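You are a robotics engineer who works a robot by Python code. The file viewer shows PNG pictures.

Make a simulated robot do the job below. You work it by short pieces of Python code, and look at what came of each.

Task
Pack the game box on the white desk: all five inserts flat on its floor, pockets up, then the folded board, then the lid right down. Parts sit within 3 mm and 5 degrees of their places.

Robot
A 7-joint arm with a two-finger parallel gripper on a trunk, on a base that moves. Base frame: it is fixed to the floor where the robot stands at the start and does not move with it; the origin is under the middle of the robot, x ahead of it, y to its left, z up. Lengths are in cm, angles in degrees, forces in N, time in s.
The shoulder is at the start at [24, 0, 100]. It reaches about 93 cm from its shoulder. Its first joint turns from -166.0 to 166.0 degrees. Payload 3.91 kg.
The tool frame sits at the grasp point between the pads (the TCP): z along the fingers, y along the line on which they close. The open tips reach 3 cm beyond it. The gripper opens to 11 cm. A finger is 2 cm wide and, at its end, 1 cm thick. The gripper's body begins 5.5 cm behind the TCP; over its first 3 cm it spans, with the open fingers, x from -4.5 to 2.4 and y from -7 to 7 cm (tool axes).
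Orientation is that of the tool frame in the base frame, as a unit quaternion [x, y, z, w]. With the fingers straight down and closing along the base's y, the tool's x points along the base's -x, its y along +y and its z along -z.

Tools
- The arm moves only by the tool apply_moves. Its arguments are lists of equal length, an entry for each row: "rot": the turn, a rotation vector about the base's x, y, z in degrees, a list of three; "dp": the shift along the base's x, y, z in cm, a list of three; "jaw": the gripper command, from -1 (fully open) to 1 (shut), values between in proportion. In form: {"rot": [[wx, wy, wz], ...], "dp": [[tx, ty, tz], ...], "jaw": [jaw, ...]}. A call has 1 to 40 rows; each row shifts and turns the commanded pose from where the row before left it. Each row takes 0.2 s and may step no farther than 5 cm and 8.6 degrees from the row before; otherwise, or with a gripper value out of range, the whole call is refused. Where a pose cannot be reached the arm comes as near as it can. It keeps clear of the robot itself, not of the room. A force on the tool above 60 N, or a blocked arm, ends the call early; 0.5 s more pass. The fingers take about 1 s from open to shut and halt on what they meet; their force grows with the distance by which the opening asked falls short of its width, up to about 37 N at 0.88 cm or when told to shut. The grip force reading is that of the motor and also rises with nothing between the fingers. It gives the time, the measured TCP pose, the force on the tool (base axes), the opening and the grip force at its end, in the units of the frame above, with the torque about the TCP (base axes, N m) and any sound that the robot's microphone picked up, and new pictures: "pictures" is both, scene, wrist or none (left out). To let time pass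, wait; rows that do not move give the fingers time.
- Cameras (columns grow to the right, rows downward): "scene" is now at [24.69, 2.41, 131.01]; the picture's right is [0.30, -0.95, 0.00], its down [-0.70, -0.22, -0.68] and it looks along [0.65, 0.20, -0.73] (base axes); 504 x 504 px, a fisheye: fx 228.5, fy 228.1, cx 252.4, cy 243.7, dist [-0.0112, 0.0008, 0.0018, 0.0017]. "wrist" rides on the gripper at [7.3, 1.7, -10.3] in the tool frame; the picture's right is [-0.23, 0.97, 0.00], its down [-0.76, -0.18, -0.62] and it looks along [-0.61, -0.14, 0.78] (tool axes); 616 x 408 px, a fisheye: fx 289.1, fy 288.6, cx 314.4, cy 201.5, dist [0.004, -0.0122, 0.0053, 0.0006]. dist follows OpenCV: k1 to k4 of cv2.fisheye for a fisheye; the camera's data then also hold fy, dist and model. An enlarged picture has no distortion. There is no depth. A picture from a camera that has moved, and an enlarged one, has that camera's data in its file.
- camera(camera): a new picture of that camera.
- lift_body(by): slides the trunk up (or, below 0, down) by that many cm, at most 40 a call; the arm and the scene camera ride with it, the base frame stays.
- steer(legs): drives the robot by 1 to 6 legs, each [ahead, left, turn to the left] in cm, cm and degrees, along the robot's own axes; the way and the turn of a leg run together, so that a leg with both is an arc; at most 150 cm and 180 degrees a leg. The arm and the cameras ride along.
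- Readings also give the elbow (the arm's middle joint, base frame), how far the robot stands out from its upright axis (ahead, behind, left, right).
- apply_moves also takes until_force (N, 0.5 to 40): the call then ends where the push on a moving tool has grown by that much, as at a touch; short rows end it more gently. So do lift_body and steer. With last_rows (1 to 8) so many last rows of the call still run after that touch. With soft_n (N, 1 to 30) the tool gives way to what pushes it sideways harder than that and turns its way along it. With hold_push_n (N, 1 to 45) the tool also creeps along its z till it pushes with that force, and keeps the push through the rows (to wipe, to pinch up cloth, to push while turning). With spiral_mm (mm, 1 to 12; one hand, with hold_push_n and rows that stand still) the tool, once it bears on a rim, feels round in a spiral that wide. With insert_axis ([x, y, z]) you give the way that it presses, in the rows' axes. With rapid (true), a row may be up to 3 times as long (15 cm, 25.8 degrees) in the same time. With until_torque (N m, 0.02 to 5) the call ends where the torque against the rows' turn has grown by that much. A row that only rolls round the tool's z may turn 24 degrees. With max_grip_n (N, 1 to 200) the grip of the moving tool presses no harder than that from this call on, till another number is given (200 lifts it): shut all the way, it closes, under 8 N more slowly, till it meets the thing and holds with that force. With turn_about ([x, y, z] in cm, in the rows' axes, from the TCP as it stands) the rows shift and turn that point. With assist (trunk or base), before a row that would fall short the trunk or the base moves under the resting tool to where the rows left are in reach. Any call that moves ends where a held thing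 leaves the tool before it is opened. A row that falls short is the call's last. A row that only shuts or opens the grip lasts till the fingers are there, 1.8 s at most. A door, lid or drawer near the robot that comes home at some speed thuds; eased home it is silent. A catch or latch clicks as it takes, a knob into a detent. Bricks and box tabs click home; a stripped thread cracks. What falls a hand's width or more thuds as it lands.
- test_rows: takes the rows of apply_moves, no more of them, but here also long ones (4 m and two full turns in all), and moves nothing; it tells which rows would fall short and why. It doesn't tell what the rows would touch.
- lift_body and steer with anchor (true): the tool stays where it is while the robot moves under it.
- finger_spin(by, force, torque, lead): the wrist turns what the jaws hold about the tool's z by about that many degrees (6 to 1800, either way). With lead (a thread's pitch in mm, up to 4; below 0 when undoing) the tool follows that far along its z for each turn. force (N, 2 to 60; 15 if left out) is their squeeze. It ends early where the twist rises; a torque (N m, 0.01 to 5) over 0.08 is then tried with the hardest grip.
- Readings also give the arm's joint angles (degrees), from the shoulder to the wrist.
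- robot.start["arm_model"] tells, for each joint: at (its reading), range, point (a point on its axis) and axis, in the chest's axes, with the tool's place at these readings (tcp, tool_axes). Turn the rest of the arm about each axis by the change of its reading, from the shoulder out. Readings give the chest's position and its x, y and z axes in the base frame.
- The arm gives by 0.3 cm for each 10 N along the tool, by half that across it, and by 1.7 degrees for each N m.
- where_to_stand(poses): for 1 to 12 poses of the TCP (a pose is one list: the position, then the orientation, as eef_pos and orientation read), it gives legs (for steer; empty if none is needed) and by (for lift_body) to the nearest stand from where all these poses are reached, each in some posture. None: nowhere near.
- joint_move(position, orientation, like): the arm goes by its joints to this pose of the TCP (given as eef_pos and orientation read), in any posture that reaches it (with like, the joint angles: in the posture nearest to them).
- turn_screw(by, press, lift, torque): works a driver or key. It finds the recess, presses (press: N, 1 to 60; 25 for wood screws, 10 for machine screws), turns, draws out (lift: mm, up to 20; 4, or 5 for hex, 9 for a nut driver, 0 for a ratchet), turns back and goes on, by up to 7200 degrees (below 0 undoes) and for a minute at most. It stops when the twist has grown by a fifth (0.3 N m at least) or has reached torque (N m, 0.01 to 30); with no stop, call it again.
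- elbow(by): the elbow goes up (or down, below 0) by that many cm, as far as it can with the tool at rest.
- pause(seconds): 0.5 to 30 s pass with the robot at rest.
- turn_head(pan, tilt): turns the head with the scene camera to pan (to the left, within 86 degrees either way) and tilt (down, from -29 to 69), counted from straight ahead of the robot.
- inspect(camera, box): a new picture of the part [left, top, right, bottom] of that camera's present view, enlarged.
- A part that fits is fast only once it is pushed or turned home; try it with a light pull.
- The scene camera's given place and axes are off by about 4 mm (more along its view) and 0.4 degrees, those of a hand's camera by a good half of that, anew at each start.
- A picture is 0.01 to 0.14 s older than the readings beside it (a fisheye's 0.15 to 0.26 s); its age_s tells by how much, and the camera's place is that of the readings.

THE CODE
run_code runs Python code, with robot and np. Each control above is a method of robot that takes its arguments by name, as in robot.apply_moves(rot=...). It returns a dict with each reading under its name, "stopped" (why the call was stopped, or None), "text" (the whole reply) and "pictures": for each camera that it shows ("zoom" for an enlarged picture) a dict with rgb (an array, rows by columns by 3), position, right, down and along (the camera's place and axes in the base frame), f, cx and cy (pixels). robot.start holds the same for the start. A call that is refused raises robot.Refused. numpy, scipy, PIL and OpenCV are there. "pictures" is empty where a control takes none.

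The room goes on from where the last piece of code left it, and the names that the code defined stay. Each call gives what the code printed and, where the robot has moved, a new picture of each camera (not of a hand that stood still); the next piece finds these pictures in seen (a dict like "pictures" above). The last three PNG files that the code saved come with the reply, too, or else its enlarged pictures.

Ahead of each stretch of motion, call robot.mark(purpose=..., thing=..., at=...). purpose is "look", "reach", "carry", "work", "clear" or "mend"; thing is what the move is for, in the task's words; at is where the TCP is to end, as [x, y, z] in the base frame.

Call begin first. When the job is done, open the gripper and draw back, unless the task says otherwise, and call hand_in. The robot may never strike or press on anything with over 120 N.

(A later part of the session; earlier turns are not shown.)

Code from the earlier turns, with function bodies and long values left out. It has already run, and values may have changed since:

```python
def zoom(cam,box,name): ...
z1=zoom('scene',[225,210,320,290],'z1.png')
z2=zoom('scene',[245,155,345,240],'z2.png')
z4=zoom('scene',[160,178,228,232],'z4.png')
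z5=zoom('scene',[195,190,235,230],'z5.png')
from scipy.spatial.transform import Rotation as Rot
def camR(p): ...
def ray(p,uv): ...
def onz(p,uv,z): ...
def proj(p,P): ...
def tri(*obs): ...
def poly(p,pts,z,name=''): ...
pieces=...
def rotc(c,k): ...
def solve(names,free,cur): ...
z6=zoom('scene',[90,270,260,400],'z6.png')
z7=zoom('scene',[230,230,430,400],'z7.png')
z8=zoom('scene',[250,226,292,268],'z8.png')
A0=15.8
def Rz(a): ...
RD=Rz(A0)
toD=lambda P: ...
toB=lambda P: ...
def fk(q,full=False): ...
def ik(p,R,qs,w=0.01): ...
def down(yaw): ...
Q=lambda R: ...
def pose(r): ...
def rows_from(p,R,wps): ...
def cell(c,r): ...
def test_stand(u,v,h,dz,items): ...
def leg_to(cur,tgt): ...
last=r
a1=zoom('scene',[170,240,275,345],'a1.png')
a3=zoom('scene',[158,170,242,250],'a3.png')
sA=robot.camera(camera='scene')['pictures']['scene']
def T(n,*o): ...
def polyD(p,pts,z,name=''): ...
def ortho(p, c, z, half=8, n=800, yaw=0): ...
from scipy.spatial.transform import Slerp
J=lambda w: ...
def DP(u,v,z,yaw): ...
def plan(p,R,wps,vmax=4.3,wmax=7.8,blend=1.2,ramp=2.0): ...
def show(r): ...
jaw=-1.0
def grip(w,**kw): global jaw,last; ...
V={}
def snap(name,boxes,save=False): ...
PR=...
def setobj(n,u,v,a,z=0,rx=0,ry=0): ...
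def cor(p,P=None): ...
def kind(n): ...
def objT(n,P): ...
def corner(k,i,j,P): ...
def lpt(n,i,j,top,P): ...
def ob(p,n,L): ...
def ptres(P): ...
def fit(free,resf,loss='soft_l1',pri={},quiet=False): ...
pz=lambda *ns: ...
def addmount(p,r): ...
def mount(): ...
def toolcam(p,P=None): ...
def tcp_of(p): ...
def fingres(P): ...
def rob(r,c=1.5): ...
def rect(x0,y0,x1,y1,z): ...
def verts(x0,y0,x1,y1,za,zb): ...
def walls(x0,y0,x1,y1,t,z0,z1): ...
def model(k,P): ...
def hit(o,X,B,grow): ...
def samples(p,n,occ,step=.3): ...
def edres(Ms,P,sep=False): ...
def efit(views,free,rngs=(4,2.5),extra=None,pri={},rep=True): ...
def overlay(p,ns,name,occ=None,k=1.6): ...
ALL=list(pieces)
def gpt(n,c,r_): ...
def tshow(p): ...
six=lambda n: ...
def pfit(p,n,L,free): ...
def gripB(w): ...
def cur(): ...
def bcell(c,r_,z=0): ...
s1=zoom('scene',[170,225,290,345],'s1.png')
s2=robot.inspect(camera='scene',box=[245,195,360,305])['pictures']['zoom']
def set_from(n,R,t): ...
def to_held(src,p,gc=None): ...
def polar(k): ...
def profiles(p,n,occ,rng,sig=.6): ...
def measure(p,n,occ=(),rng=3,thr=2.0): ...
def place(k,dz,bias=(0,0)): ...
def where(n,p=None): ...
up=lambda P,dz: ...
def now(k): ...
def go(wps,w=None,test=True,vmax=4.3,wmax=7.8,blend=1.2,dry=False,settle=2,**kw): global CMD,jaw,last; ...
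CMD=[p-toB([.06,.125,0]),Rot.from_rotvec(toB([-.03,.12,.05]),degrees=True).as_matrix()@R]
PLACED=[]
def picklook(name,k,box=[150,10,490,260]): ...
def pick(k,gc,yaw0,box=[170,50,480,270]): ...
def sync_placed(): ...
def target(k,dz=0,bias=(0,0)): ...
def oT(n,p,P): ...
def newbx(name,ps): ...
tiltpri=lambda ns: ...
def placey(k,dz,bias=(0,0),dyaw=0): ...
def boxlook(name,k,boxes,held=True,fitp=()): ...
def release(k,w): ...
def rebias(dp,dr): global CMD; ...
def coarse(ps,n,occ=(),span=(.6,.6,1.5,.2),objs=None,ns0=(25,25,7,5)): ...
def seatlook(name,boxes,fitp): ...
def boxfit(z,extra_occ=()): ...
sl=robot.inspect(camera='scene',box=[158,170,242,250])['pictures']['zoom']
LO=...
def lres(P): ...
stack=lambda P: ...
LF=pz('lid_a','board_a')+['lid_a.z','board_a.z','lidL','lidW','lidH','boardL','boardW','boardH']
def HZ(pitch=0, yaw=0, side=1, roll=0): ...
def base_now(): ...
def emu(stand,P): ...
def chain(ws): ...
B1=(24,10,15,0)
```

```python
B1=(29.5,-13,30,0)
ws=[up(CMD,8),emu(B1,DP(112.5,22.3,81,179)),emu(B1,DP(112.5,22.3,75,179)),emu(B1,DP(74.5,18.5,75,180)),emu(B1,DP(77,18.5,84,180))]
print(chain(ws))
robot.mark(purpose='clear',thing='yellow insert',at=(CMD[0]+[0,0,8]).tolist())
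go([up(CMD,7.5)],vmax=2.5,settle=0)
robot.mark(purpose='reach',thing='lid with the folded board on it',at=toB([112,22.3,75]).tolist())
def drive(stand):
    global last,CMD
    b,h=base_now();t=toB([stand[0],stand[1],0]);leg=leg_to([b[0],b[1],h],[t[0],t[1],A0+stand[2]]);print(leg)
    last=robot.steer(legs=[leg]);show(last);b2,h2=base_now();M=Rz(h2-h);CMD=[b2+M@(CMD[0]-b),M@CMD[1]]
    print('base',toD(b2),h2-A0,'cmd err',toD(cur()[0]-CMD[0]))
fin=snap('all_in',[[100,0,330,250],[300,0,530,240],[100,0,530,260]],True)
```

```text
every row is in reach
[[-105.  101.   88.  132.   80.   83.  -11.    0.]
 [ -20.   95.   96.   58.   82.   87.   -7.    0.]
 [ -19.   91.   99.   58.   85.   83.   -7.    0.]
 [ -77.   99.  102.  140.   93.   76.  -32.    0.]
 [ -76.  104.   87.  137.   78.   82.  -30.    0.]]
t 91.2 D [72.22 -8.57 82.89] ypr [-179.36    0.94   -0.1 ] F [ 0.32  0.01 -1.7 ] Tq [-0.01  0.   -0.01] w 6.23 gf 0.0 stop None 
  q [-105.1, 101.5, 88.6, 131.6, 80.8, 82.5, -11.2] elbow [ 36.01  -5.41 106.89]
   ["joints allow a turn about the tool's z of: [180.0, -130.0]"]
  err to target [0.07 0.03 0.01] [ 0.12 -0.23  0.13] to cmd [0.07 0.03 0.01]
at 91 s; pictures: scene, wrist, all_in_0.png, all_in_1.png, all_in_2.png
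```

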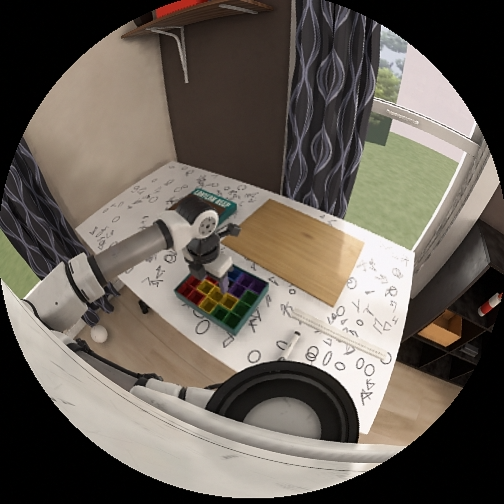

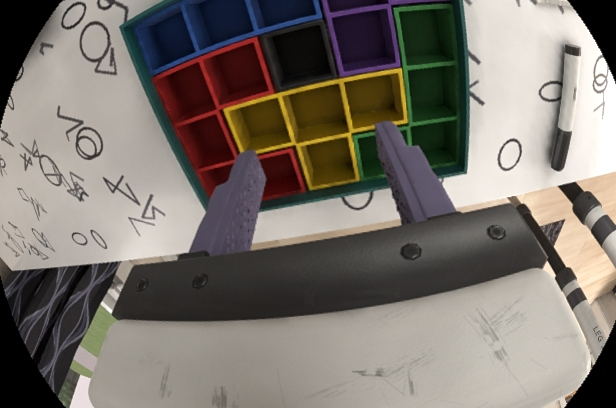

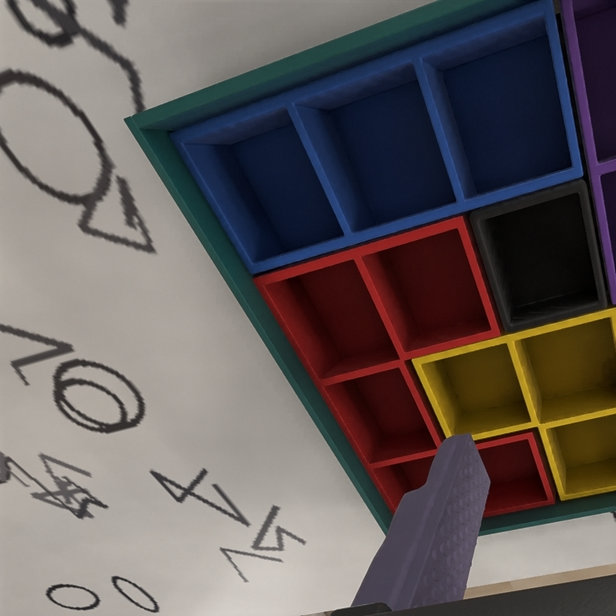

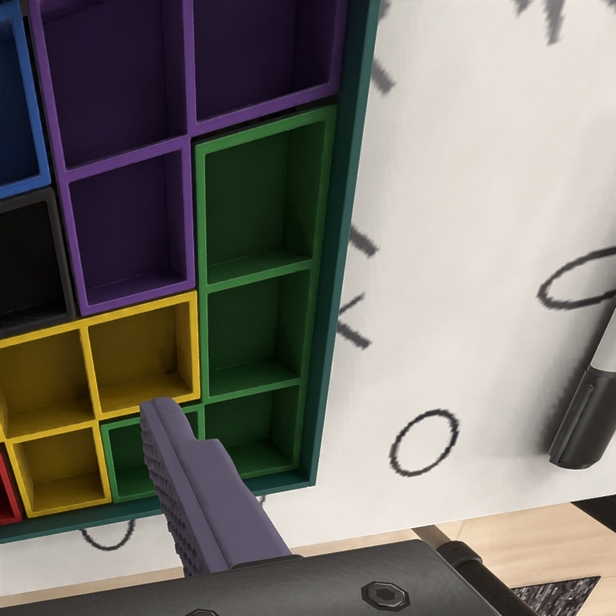

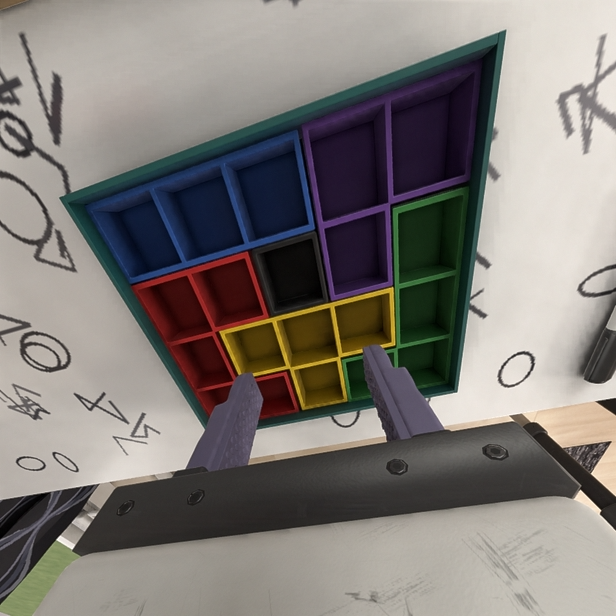

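```python
boxfit(fin)
objs=['box']+PLACED
efit([(p,objs,objs) for p in fin],six('box')+['bL','bW','bH','bt']+pz(*PLACED)+[n+'.z' for n in PLACED[1:]],rngs=(6,5,4,3,2),pri=tiltpri(['box']),extra=lambda P:np.r_[(P['bL']-P['bW']-4.2)/.003],rep=False)
Rb,tb=objT('box',PR)
for p,uv in[(fin[1],(300,548)),(fin[1],(410,529)),(fin[1],(610,496)),(fin[0],(470,589)),(fin[0],(610,565)),(fin[2],(10,498))]:
    X=onz(cor(p),uv,tb[2]);print('edge',toD(X),(X-tb)@Rb)
overlay(fin[2],objs,'o1.png')
x=zoom('wrist',[500,170,616,380],'o2.png')
f_=V['all_in']['full'];g_=V['yellow_p1']['full'];h_=V['drop']['full']
print(tri((cor(f_),(597,213)),(cor(g_),(596,218)),(cor(h_),(590,243)))[0]@RD)
```

```text
coarse box [0.01 0.06 0.12 0.24]
rms 0.21 3760
box.u 74.495(0.003), box.v -8.263(0.002), box.a 0.538(0.016), box.z 0.336(0.005), box.rx 0.183(0.046), box.ry -0.079(0.053)
rms 0.18 3570
box.u 74.555(0.009), box.v -8.238(0.005), box.a 0.627(0.034), box.z 0.400(0.023), box.rx -0.266(0.073), box.ry 0.086(0.070), bL 21.452(0.033), bW 17.252(0.032), bH 4.442(0.033), bt 0.277(0.006), blue_in.u -0.017(0.009), blue_in.v -0.098(0.011), blue_in.a -0.117(0.067), green_in.u 0.075(0.014), green_in.v -0.102(0.013), green_in.a -0.212(0.109), purple_in.u 0.086(0.009), purple_in.v -0.000(0.010), purple_in.a 0.056(0.096), red_in.u -0.066(0.014), red_in.v -0.095(0.012), red_in.a 0.223(0.093), yellow_in.u 0.130(0.009), yellow_in.v 0.014(0.014), yellow_in.a 0.126(0.104), green_in.z -0.190(0.041), purple_in.z -0.161(0.038), red_in.z -0.117(0.036), yellow_in.z -0.133(0.036)
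edge [ 58.29 -21.04  71.38] [ 12.63 -16.4   -0.08]
edge [ 58.4  -27.02  71.38] [ 18.6  -16.36  -0.11]
edge [ 58.47 -36.98  71.38] [ 28.56 -16.4   -0.16]
edge [58.05  2.01 71.38] [-10.43 -16.39   0.02]
edge [58.21 -7.74 71.38] [ -0.67 -16.34  -0.02]
edge [57.94 38.99 71.38] [-47.4  -16.09   0.2 ]
o2.png (616, 616, 3) {'position': array([79.19, 11.9 , 93.37]), 'right': array([ 0.06, -1.  , -0.01]), 'down': array([-0.79, -0.05,  0.61]), 'along': array([-0.61, -0.03, -0.79]), 'f': 264.8, 'cx': 48.0, 'cy': 48.0, 'age_s': 0.252}
[ 47.49 -51.47  67.22]
at 91 s; pictures: o1.png, o2.png
```

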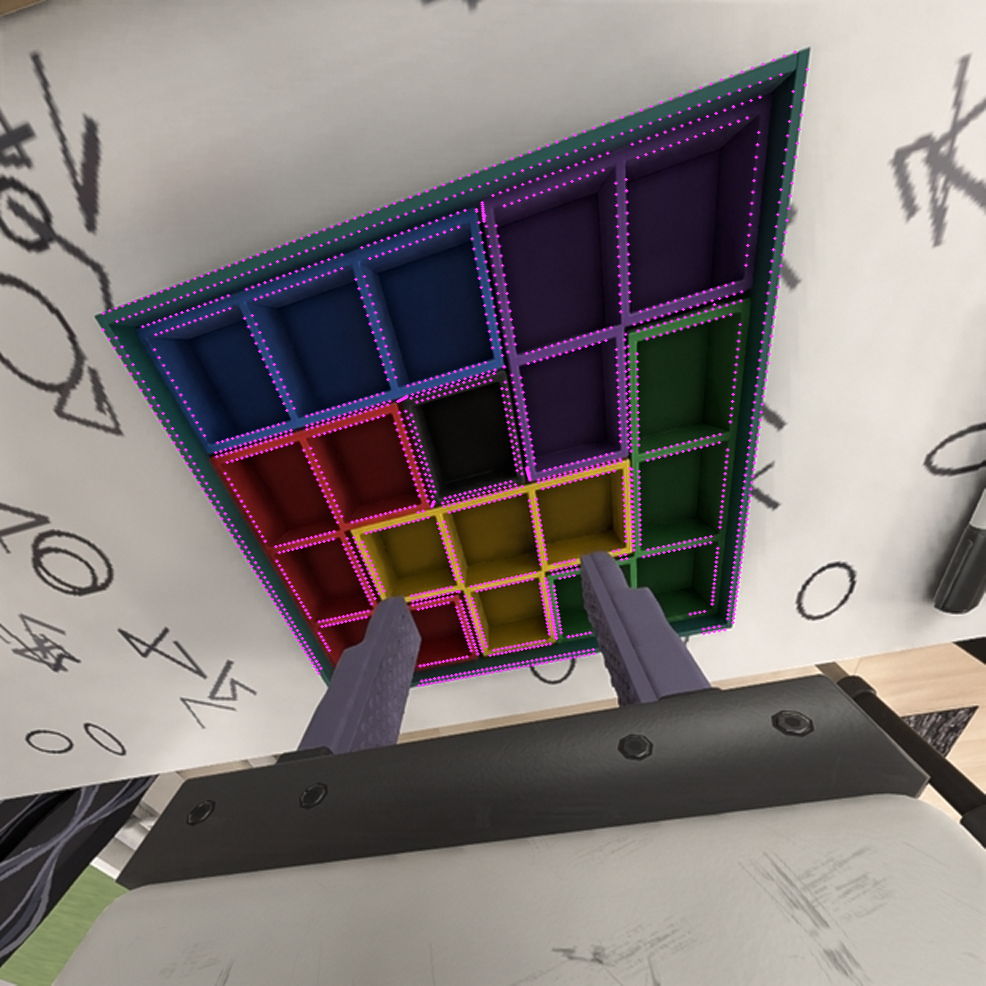

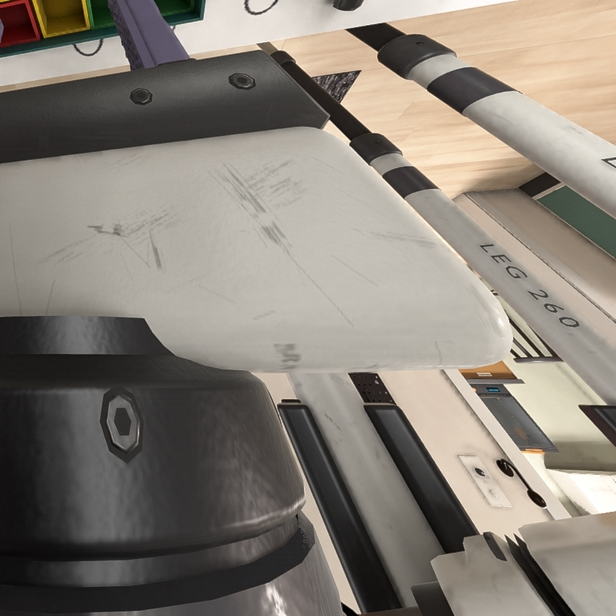

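```python
PR.update(bL=21.58,bW=17.38,bH=4.35,bt=.29);setobj('box',74.62,-8.38,.5,.02)
for n,x in dict(blue=(-.06,-.02,-.05),green=(.04,-.03,-.1),purple=(.04,.07,.05),red=(-.1,-.03,.2),yellow=(.09,.09,.12)).items(): setobj(n+'_in',*x,-.075)
B1=(28.5,-13,30,0)
drive(B1)
go([DP(112.3,22.3,80,178.9)],w=11)
lh=snap('lid_h',[[110,60,330,280],[310,20,540,240],[100,20,540,290]],True)
```

```text
[12.695677236624768, 28.32846744753128, 14.507057007624516]
t 94.1 D [63.74 32.5  82.99] ypr [-165.78    0.86   -0.12] F [ 0.04 -0.95  0.2 ] Tq [0.02 0.   0.01] w 6.23 gf 0.0 stop None 
  q [-105.0, 101.5, 88.7, 131.4, 80.8, 82.6, -11.1] elbow [ 27.86  26.86 107.27]
base [ 28.56 -12.68   0.  ] 29.175691227800055 cmd err [ 0.26  0.13 -0.01]
t 97.4 D [112.53  22.84  80.09] ypr [178.79  -0.11  -0.01] F [ 0.32 -0.71  0.1 ] Tq [0.03 0.02 0.  ] w 11.0 gf 0.0 stop None 
  q [-18.6, 94.8, 97.9, 55.0, 81.6, 86.4, -5.4] elbow [ 76.66  23.46 102.41]
   ['mean force: [0.26, 0.29, -0.1]', "joints allow a turn about the tool's z of: [170.0, -170.0]"]
  err to target [ 0.3   0.59 -0.02] [ 0.04  0.05 -0.13] to cmd [ 0.3   0.59 -0.02]
at 97 s; pictures: scene, wrist, lid_h_0.png, lid_h_1.png, lid_h_2.png
```

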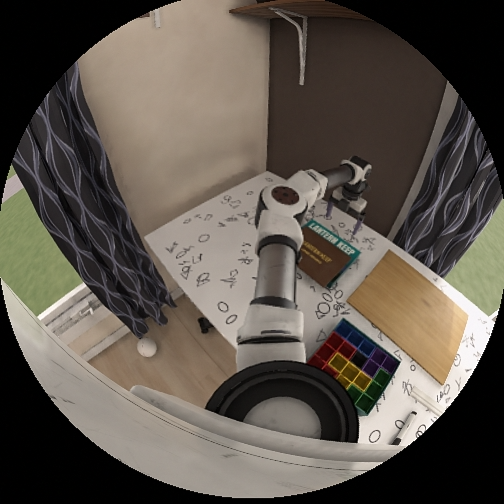

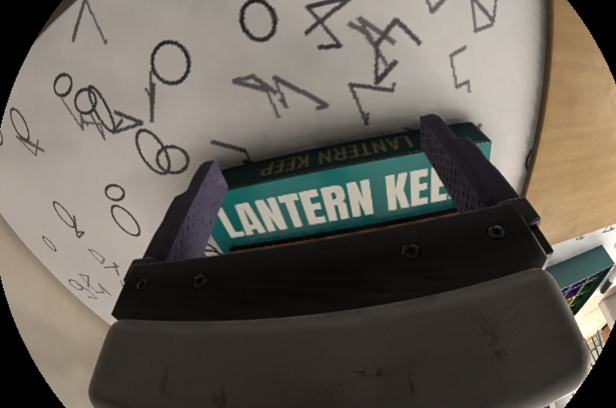

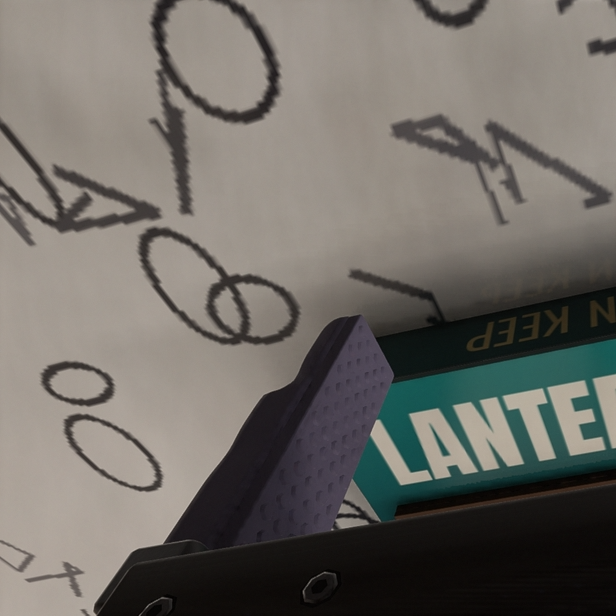

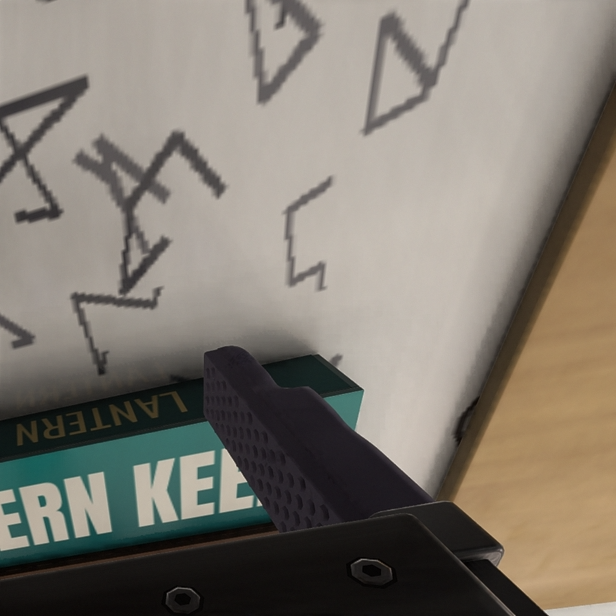

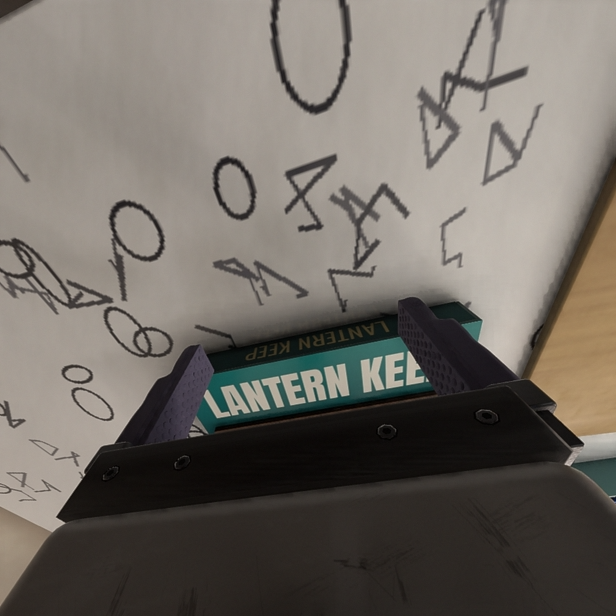

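```python
rebias([.27,.5,0],[0,0,0])
print(last['chest position'],last['chest axes'],last['robot x, y, heading'],toD(base_now()[0]),base_now()[1]-A0)
PR['lid_a.z']=71.0;PR['board_a.z']=74.25
pfit(lh[1],'lid_a',[(1,1,1,363,390),(1,1,0,318,354)],['lid_a.u','lid_a.v','lidH'])
print(PR['lid_a.u'],PR['lid_a.v'],PR['lidH'])
efit([(p,['lid_a'],['lid_a','board_a']) for p in lh],pz('lid_a')+['lidH','lidL'],rngs=(8,5,3,2))
overlay(lh[1],['lid_a','board_a'],'o1.png');overlay(lh[0],['lid_a','board_a'],'o2.png')
sB=robot.inspect(camera='scene',box=[285,205,375,300])['pictures']['zoom'];sB['kind']='s'
sB2=robot.inspect(camera='scene',box=[305,312,405,418])['pictures']['zoom'];sB2['kind']='s'
overlay(sB,['lid_a','board_a'],'o3.png')
```

```text
[40.96, 5.66, 99.74] [[0.7073, 0.7069, 0.0], [-0.7069, 0.7073, 0.0001], [0.0001, 0.0, 1.0]] [31.17, -4.18, 44.9] [ 28.56 -12.63   0.  ] 29.18379415132649
100.37824758170174 22.593392217880975 3.250587951442445
rms 0.1 240
lid_a.u 100.467(0.011), lid_a.v 22.594(0.032), lid_a.a -1.296(0.088), lidH 3.350(0.023), lidL 22.292(0.069)
[('lid_a', 56, 0.15), ('lid_a', 68, 0.04), ('lid_a', 116, 0.2)]
at 97 s; pictures: o1.png, o2.png, o3.png
```

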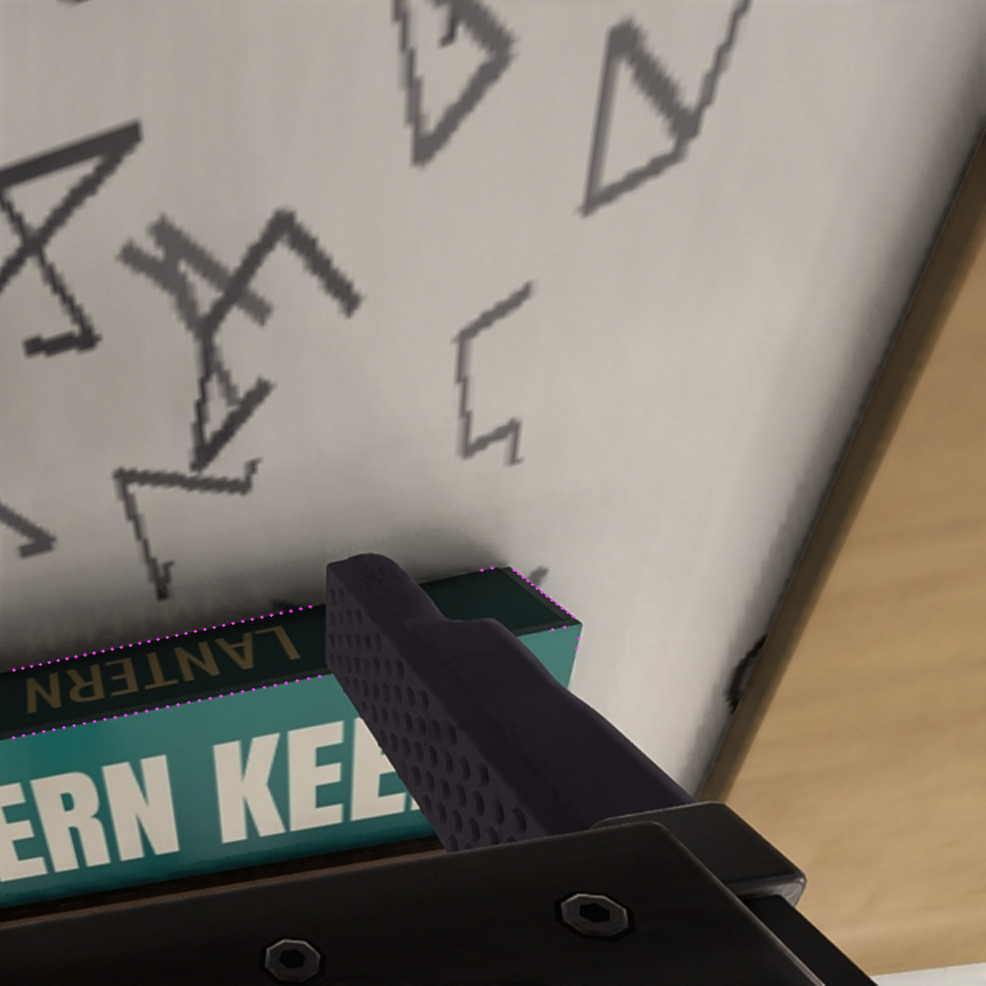

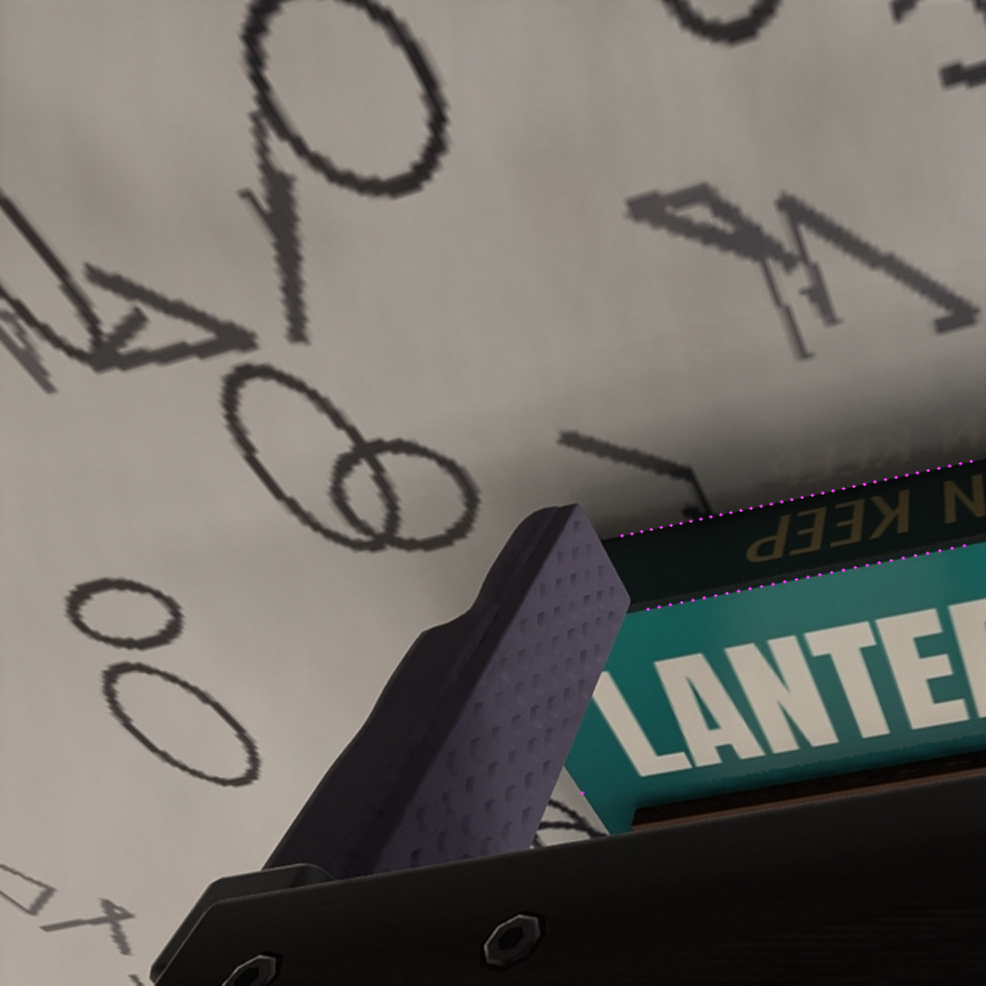

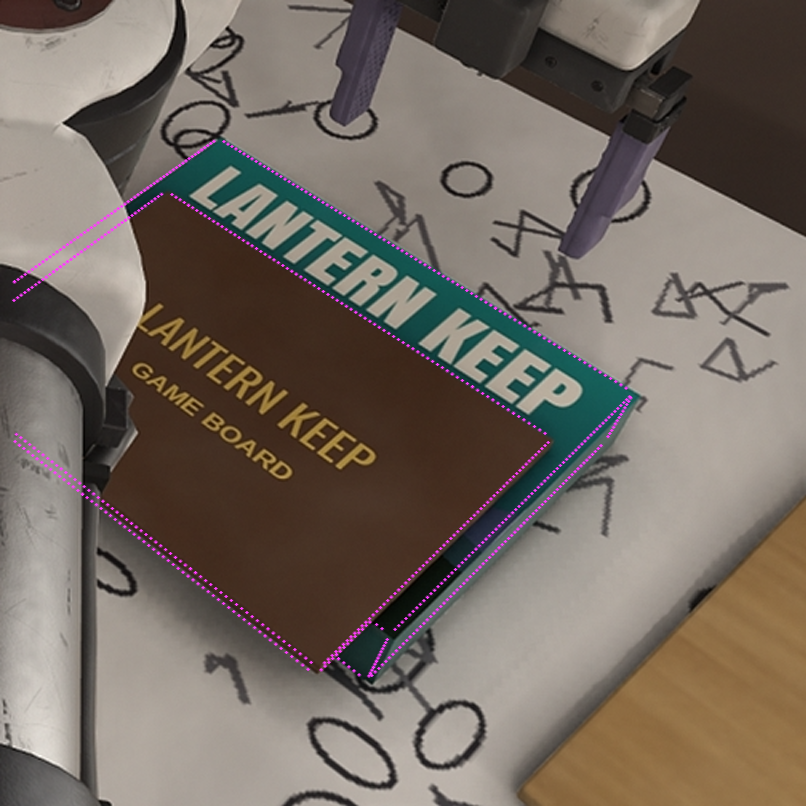

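```python
PR.update(lidL=22.4,lidW=18.2,lidH=3.3)
robot.mark(purpose='reach',thing='lid with the folded board on it',at=toB([111.6,22.35,75]).tolist())
go([DP(112.0,22.35,76.5,178.8),DP(111.5,22.35,75,178.8)],vmax=1.6,blend=.8,settle=0)
assert last['stopped'] is None and abs(last['ft_force'][2])<3
robot.mark(purpose='work',thing='lid with the folded board on it',at=toB([75,18.8,75]).tolist())
go([DP(109.8,22.35,75,178.9)+(.6,),DP(79,18.9,75,180.4),DP(75,18.8,75,180.4)+(.9,)],vmax=1.7,settle=1)
lp=snap('lid_p',[[60,60,330,290],[310,20,560,240],[60,20,560,290]],False)
```

```text
t 98.9 D [111.51  22.01  74.98] ypr [178.79   0.     0.  ] F [-0.27 -0.96  0.1 ] Tq [-0.01  0.03  0.02] w 11.0 gf 0.0 stop None 
  q [-20.5, 91.5, 100.0, 59.8, 83.7, 82.2, -8.3] elbow [75.57 24.67 99.74]
   ["joints allow a turn about the tool's z of: [180.0, -160.0]"]
  err to target [-0.04 -0.23  0.09] [0.01 0.   0.08] to cmd [-0.04 -0.23  0.09]
t 104.8 D [75.02 18.44 75.12] ypr [-179.7     0.21    0.15] F [-0.38  0.11 -0.8 ] Tq [-0.01  0.    0.01] w 11.0 gf 0.1 stop None 
  q [-75.8, 99.6, 101.7, 138.6, 92.3, 74.9, -33.2] elbow [ 44.04  34.3  105.27]
   ["joints allow a turn about the tool's z of: [200.0, -140.0]"]
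  err to target [-0.02 -0.24  0.08] [-0.06 -0.11 -0.09] to cmd [-0.02 -0.24  0.08]
at 105 s; pictures: scene, wrist, 376_zoom.png, 377_zoom.png, 378_zoom.png
```

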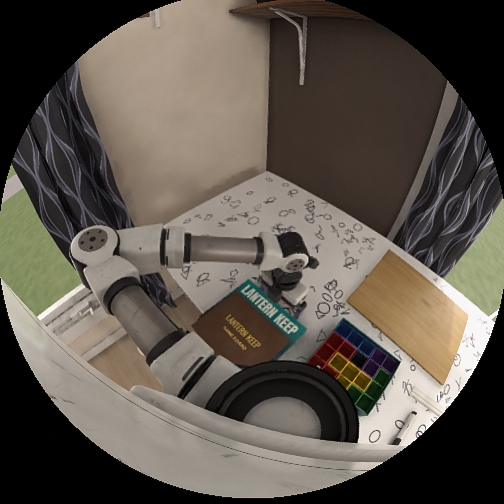

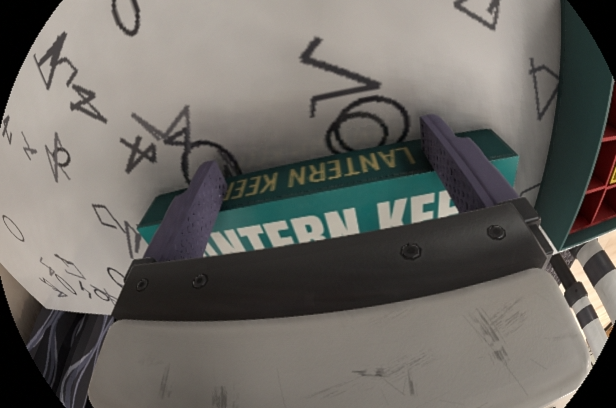

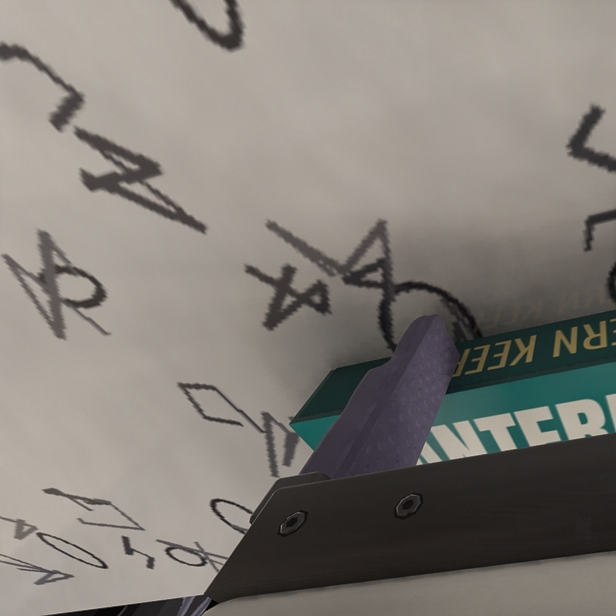

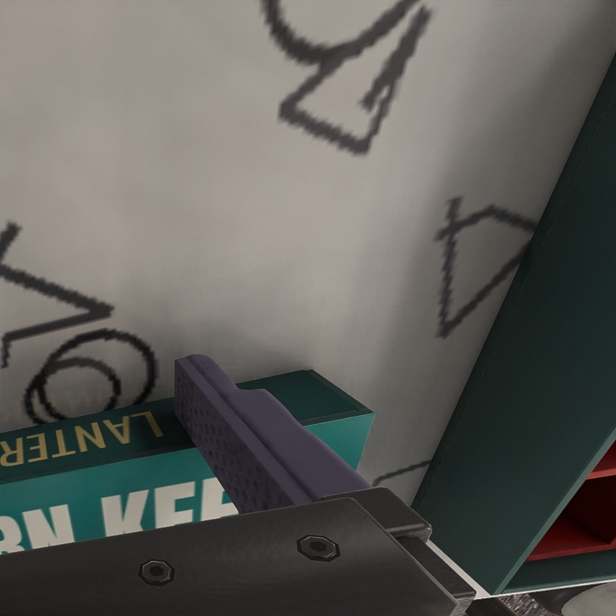

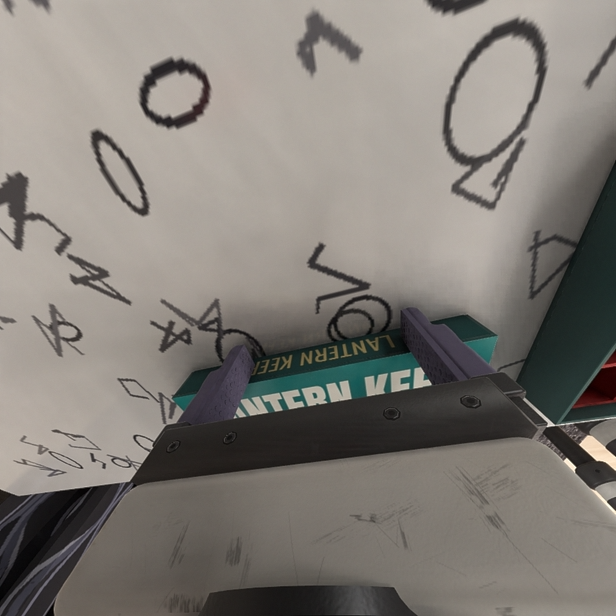

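```python
rebias([-.02,-.22,.08],[0,0,0])
setobj('lid_a',64.9,18.8,.3,71);setobj('board_a',60.4,18.8,.5,74.3)
pfit(lp[2],'lid_a',[(1,1,1,497,336),(1,1,0,466,313),(-1,1,1,172,398),(-1,1,0,192,371)],pz('lid_a')+['lidH','lidL'])
efit([(p,['lid_a'],['lid_a','board_a']) for p in lp],pz('lid_a')+['lidH','lidL'],rngs=(5,3,2))
cz=snap('lid_c',[[445,115,530,195]],True)
sC=[robot.inspect(camera='scene',box=b)['pictures']['zoom'] for b in([185,272,310,385],[305,312,405,418],[185,272,270,350],[240,300,315,372])]
for p in sC: p['kind']='s'
setobj('box_s',74.62,-8.38,.5,.02);sC[1]['bx']='box_s'
objs=['box']+PLACED
coarse([sC[1]],'box_s',objs,(.6,.6,1,0),objs);efit([(sC[1],objs,objs)],pz('box_s')+['box_s.z'],rngs=(3,2),rep=False)
setobj('lid_s',PR['lid_a.u'],PR['lid_a.v'],PR['lid_a.a'],71);setobj('board_s',60.4,18.8,.5,74.3)
for n in('lid_s','board_s'): coarse([sC[0]],n,['lid_s','board_s'],(.6,.6,1,0))
efit([(p,['lid_s','board_s'],['lid_s','board_s']) for p in(sC[0],sC[2],sC[3])],pz('lid_s','board_s')+['lidL','lidW','boardL','boardW','boardH'],rngs=(4,3,2))
overlay(sC[0],['lid_s','board_s'],'o1.png');overlay(sC[1],objs,'o2.png')
```

```text
rms 0.1 233
lid_a.u 64.815(0.012), lid_a.v 19.151(0.020), lid_a.a 0.335(0.082), lidH 3.332(0.022), lidL 22.375(0.052)
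[('lid_a', 59, 0.07), ('lid_a', 60, 0.1), ('lid_a', 114, 0.17)]
coarse box_s [-0.03 -0.02  0.    0.  ]
rms 0.19 1929
box_s.u 74.477(0.015), box_s.v -8.337(0.009), box_s.a 0.463(0.043), box_s.z 0.283(0.030)
coarse lid_s [ 0.2  -0.07 -0.17  0.  ]
coarse board_s [0.53 0.25 0.83 0.  ]
rms 0.31 911
lid_s.u 64.996(0.016), lid_s.v 19.075(0.007), lid_s.a 0.248(0.061), board_s.u 61.004(0.057), board_s.v 19.123(0.086), board_s.a 1.104(0.084), lidL 22.399(0.015), lidW 18.230(0.033), boardL 20.572(0.109), boardW 16.763(0.098), boardH 0.227(0.286)
[('lid_s', 233, 0.14), ('board_s', 244, 0.64), ('lid_s', 92, 0.17), ('board_s', 132, 0.9), ('lid_s', 134, 0.21), ('board_s', 76, 0.81)]
at 105 s; pictures: lid_c_0.png, o1.png, o2.png
```

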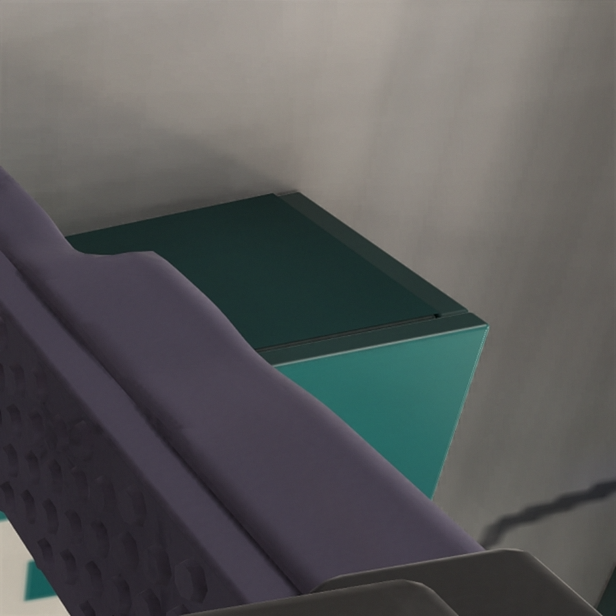

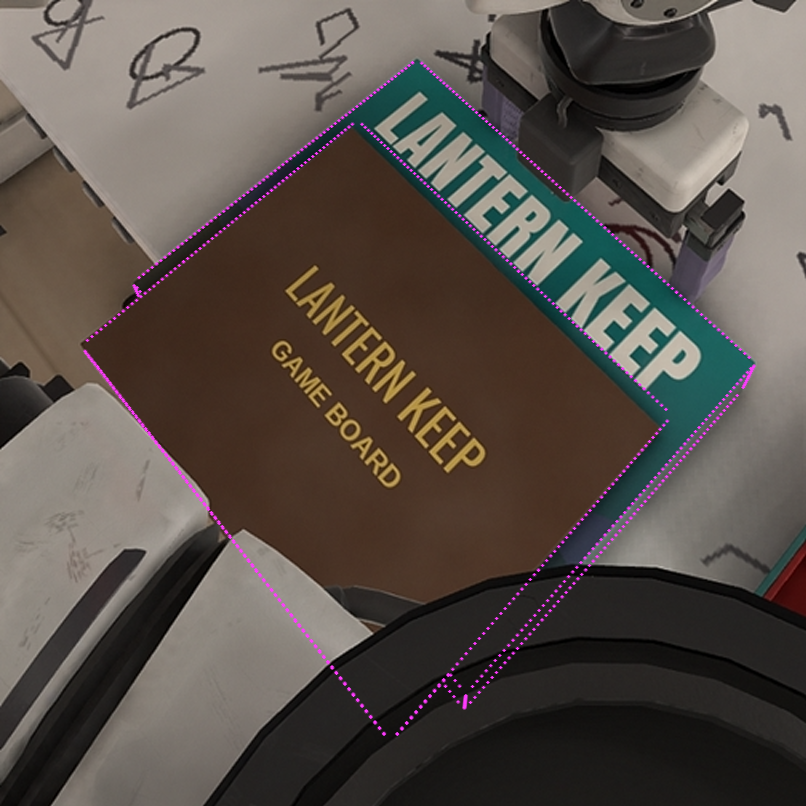

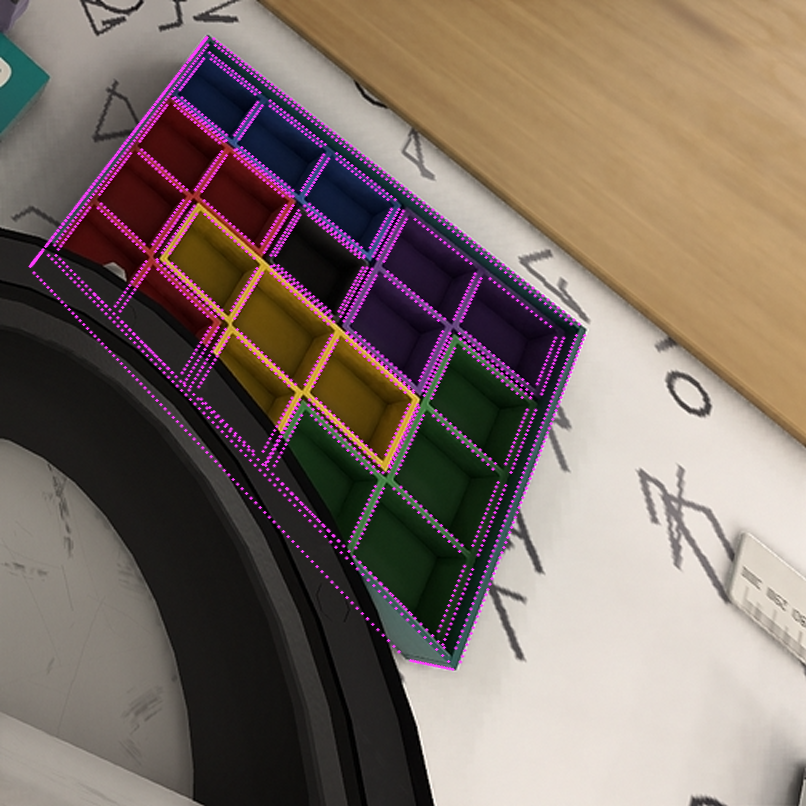

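```python
Rl,tl=objT('lid_a',PR)
def onplane(p,uv,R,t,ax,val):
    o,d_=ray(cor(p),uv);o=(o-t)@R;d_=d_@R;return o+d_*(val-o[ax])/d_[ax]
with np.printoptions(precision=3):
  for uv in[(274,195),(297,191),(437,315),(468,311),(489,324),(262,349),(273,365)]: print(uv,onplane(cz[0],uv,Rl,tl,1,9.1))
PR.update(lidL=22.38,lidW=18.2,lidH=3.31,boardH=.6)
pfit(sC[0],'board_s',[(-1,1,1,353/1.6,124/1.6),(1,1,1,664/1.6,424/1.6),(-1,-1,1,81/1.6,344/1.6)],pz('board_s')+['boardL','boardW'])
print([round(PR[k],2) for k in pz('board_s')+['boardL','boardW']])
efit([(p,['board_s'],['lid_s','board_s']) for p in(sC[0],sC[2],sC[3])],pz('board_s')+['boardL','boardW'],rngs=(2,2))
def stand_ik(B,P,qs):
    C=Rz(A0+B[2]);c=toB([B[0],B[1],99.7+B[3]])+C@[14.2,0,0]
    q,e=ik((P[0]-c)@C,C.T@P[1],qs);pts=fk(q,True)[2];return q,e,toD(C@pts[3]+c)
for B2 in[(-7,-2,50,0),(-8,2,45,0),(-10,4,35,0)]:
  for side in(1,):
    q=np.array([20,70,125,135,40,-70,20. if side==1 else -160])
    print(B2,side)
    for p,a in[((47,19,74.6),0),((51.5,19,74.6),0),((53,19,72.6),0),((53,19,79),0),((63,-8.4,79),0),((63,-8.4,75.5),0),((63,-8.4,76),20),((73,-8.4,78),55)]:
        q,e,el=stand_ik(B2,(toB(p),HZ(a,0,side)),q);print('  ',p,a,q.round(),round(e,2),el)
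```

```text
(274, 195) [10.936  9.1    0.094]
(297, 191) [11.174  9.1    0.113]
(437, 315) [10.921  9.1    3.053]
(468, 311) [11.178  9.1    3.085]
(489, 324) [11.195  9.1    3.36 ]
(262, 349) [9.326 9.1   3.054]
(273, 365) [9.277 9.1   3.353]
[np.float64(60.68), np.float64(19.01), np.float64(0.61), np.float64(20.35), np.float64(16.25)]
rms 0.35 417
board_s.u 60.684(0.010), board_s.v 19.026(0.009), board_s.a 0.561(0.081), boardL 20.393(0.018), boardW 16.314(0.020)
[('board_s', 224, 0.38), ('board_s', 121, 0.24), ('board_s', 72, 0.46)]
(-7, -2, 50, 0) 1
   (47, 19, 74.6) 0 [-27.  80. 144. 141.  56. -80. -23.] 0.0 [18.29 50.24 90.89]
   (51.5, 19, 74.6) 0 [-24.  80. 138. 136.  50. -77. -24.] 0.0 [20.51 49.53 90.93]
   (53, 19, 72.6) 0 [-22.  78. 138. 131.  51. -76. -25.] 0.0 [21.38 48.86 89.74]
   (53, 19, 79) 0 [-24.  84. 131. 139.  43. -76. -21.] 0.0 [21.   49.97 93.74]
   (63, -8.4, 79) 0 [ 26.  70. 109. 110.  25. -92. -10.] 0.0 [40.59 26.94 86.51]
   (63, -8.4, 75.5) 0 [ 27.  68. 112. 107.  28. -91. -13.] 0.0 [40.1  26.42 85.02]
   (63, -8.4, 76) 20 [ 25.  69. 102. 112.   4. -89.  -2.] 0.0 [40.26 27.47 86.16]
   (73, -8.4, 78) 55 [ 35.  73.  78.  83. -40. -84.  26.] 0.0 [42.89 22.39 89.94]
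(-8, 2, 45, 0) 1
   (47, 19, 74.6) 0 [-27.  78. 145. 141.  55. -85. -20.] 0.0 [21.51 51.55 89.58]
   (51.5, 19, 74.6) 0 [-25.  78. 138. 136.  49. -81. -21.] 0.0 [23.32 50.89 89.86]
   (53, 19, 72.6) 0 [-23.  77. 138. 132.  50. -80. -23.] 0.0 [24.03 50.21 88.81]
   (53, 19, 79) 0 [-25.  82. 131. 140.  42. -80. -19.] 0.0 [23.76 51.4  92.53]
   (63, -8.4, 79) 0 [ 26.  70. 107. 108.  24. -94.  -9.] 0.0 [41.73 27.04 86.22]
   (63, -8.4, 75.5) 0 [ 26.  67. 110. 105.  27. -93. -12.] 0.0 [41.19 26.55 84.74]
   (63, -8.4, 76) 20 [ 24.  68. 100. 110.   4. -91.  -2.] 0.0 [41.32 27.6  85.61]
   (73, -8.4, 78) 55 [ 33.  72.  76.  81. -38. -85.  26.] 0.0 [43.63 22.75 89.53]
(-10, 4, 35, 0) 1
   (47, 19, 74.6) 0 [-37.  82. 147. 142.  55. -87. -23.] 0.0 [22.48 50.75 91.47]
   (51.5, 19, 74.6) 0 [-35.  82. 141. 137.  50. -83. -25.] 0.0 [24.25 50.1  91.81]
   (53, 19, 72.6) 0 [-33.  80. 140. 133.  50. -82. -26.] 0.0 [25.01 49.44 90.66]
   (53, 19, 79) 0 [-35.  86. 134. 141.  42. -81. -23.] 0.0 [24.51 50.57 94.76]
   (63, -8.4, 79) 0 [ 14.  72. 110. 111.  23. -95. -11.] 0.0 [42.63 26.8  87.34]
   (63, -8.4, 75.5) 0 [ 15.  69. 113. 107.  26. -94. -14.] 0.0 [42.14 26.28 85.8 ]
   (63, -8.4, 76) 20 [ 12.  70. 103. 112.   3. -91.  -4.] 0.0 [42.16 27.55 86.69]
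   (73, -8.4, 78) 55 [ 21.  73.  79.  85. -40. -85.  24.] 0.0 [44.27 23.18 90.01]
at 105 s; pictures: none, as the robot has not moved
```

```python
PR.update(boardL=20.4,boardW=16.2,lidL=22.4,lidH=3.3)
robot.mark(purpose='clear',thing='lid',at=toB([75.8,18.6,82]).tolist())
go([DP(75.6,18.6,76,180.4)+(1,),DP(75.8,18.6,82,180.4)],vmax=2.5,blend=.8,settle=0)
x=zoom('wrist',[0,220,130,390],'o1.png');y=zoom('wrist',[500,170,616,380],'o2.png');w_=zoom('scene',[0,250,200,420],'o3.png')
```

```text
t 106.1 D [75.87 18.29 82.03] ypr [-179.7     0.21    0.15] F [-0.15 -0.17  0.4 ] Tq [0.01 0.02 0.02] w 11.0 gf 0.2 stop None 
  q [-76.6, 104.3, 90.2, 137.8, 80.4, 79.2, -31.4] elbow [ 43.69  33.61 108.44]
   ["joints allow a turn about the tool's z of: [200.0, -140.0]"]
  err to target [ 0.08 -0.38  0.02] [-0.03 -0.13 -0.13] to cmd [ 0.08 -0.38  0.02]
o1.png (616, 616, 3) {'position': array([75.52, 38.57, 92.32]), 'right': array([ 0.05, -1.  , -0.  ]), 'down': array([-0.78, -0.04,  0.62]), 'along': array([-0.62, -0.03, -0.78]), 'f': 297.6, 'cx': 638.1, 'cy': -22.4, 'age_s': 0.249}
o2.png (616, 616, 3) {'position': array([75.52, 38.57, 92.32]), 'right': array([ 0.05, -1.  , -0.  ]), 'down': array([-0.78, -0.04,  0.62]), 'along': array([-0.62, -0.03, -0.78]), 'f': 264.8, 'cx': 48.0, 'cy': 48.0, 'age_s': 0.249}
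o3.png (504, 504, 3) {'position': array([ 46.91,  14.96, 130.78]), 'right': array([ 0.89, -0.46,  0.  ]), 'down': array([-0.34, -0.65, -0.68]), 'along': array([ 0.32,  0.61, -0.73]), 'f': 238.1, 'cx': 510.5, 'cy': -6.8, 'age_s': 0.17}
at 106 s; pictures: scene, wrist, o1.png, o2.png, o3.png
```

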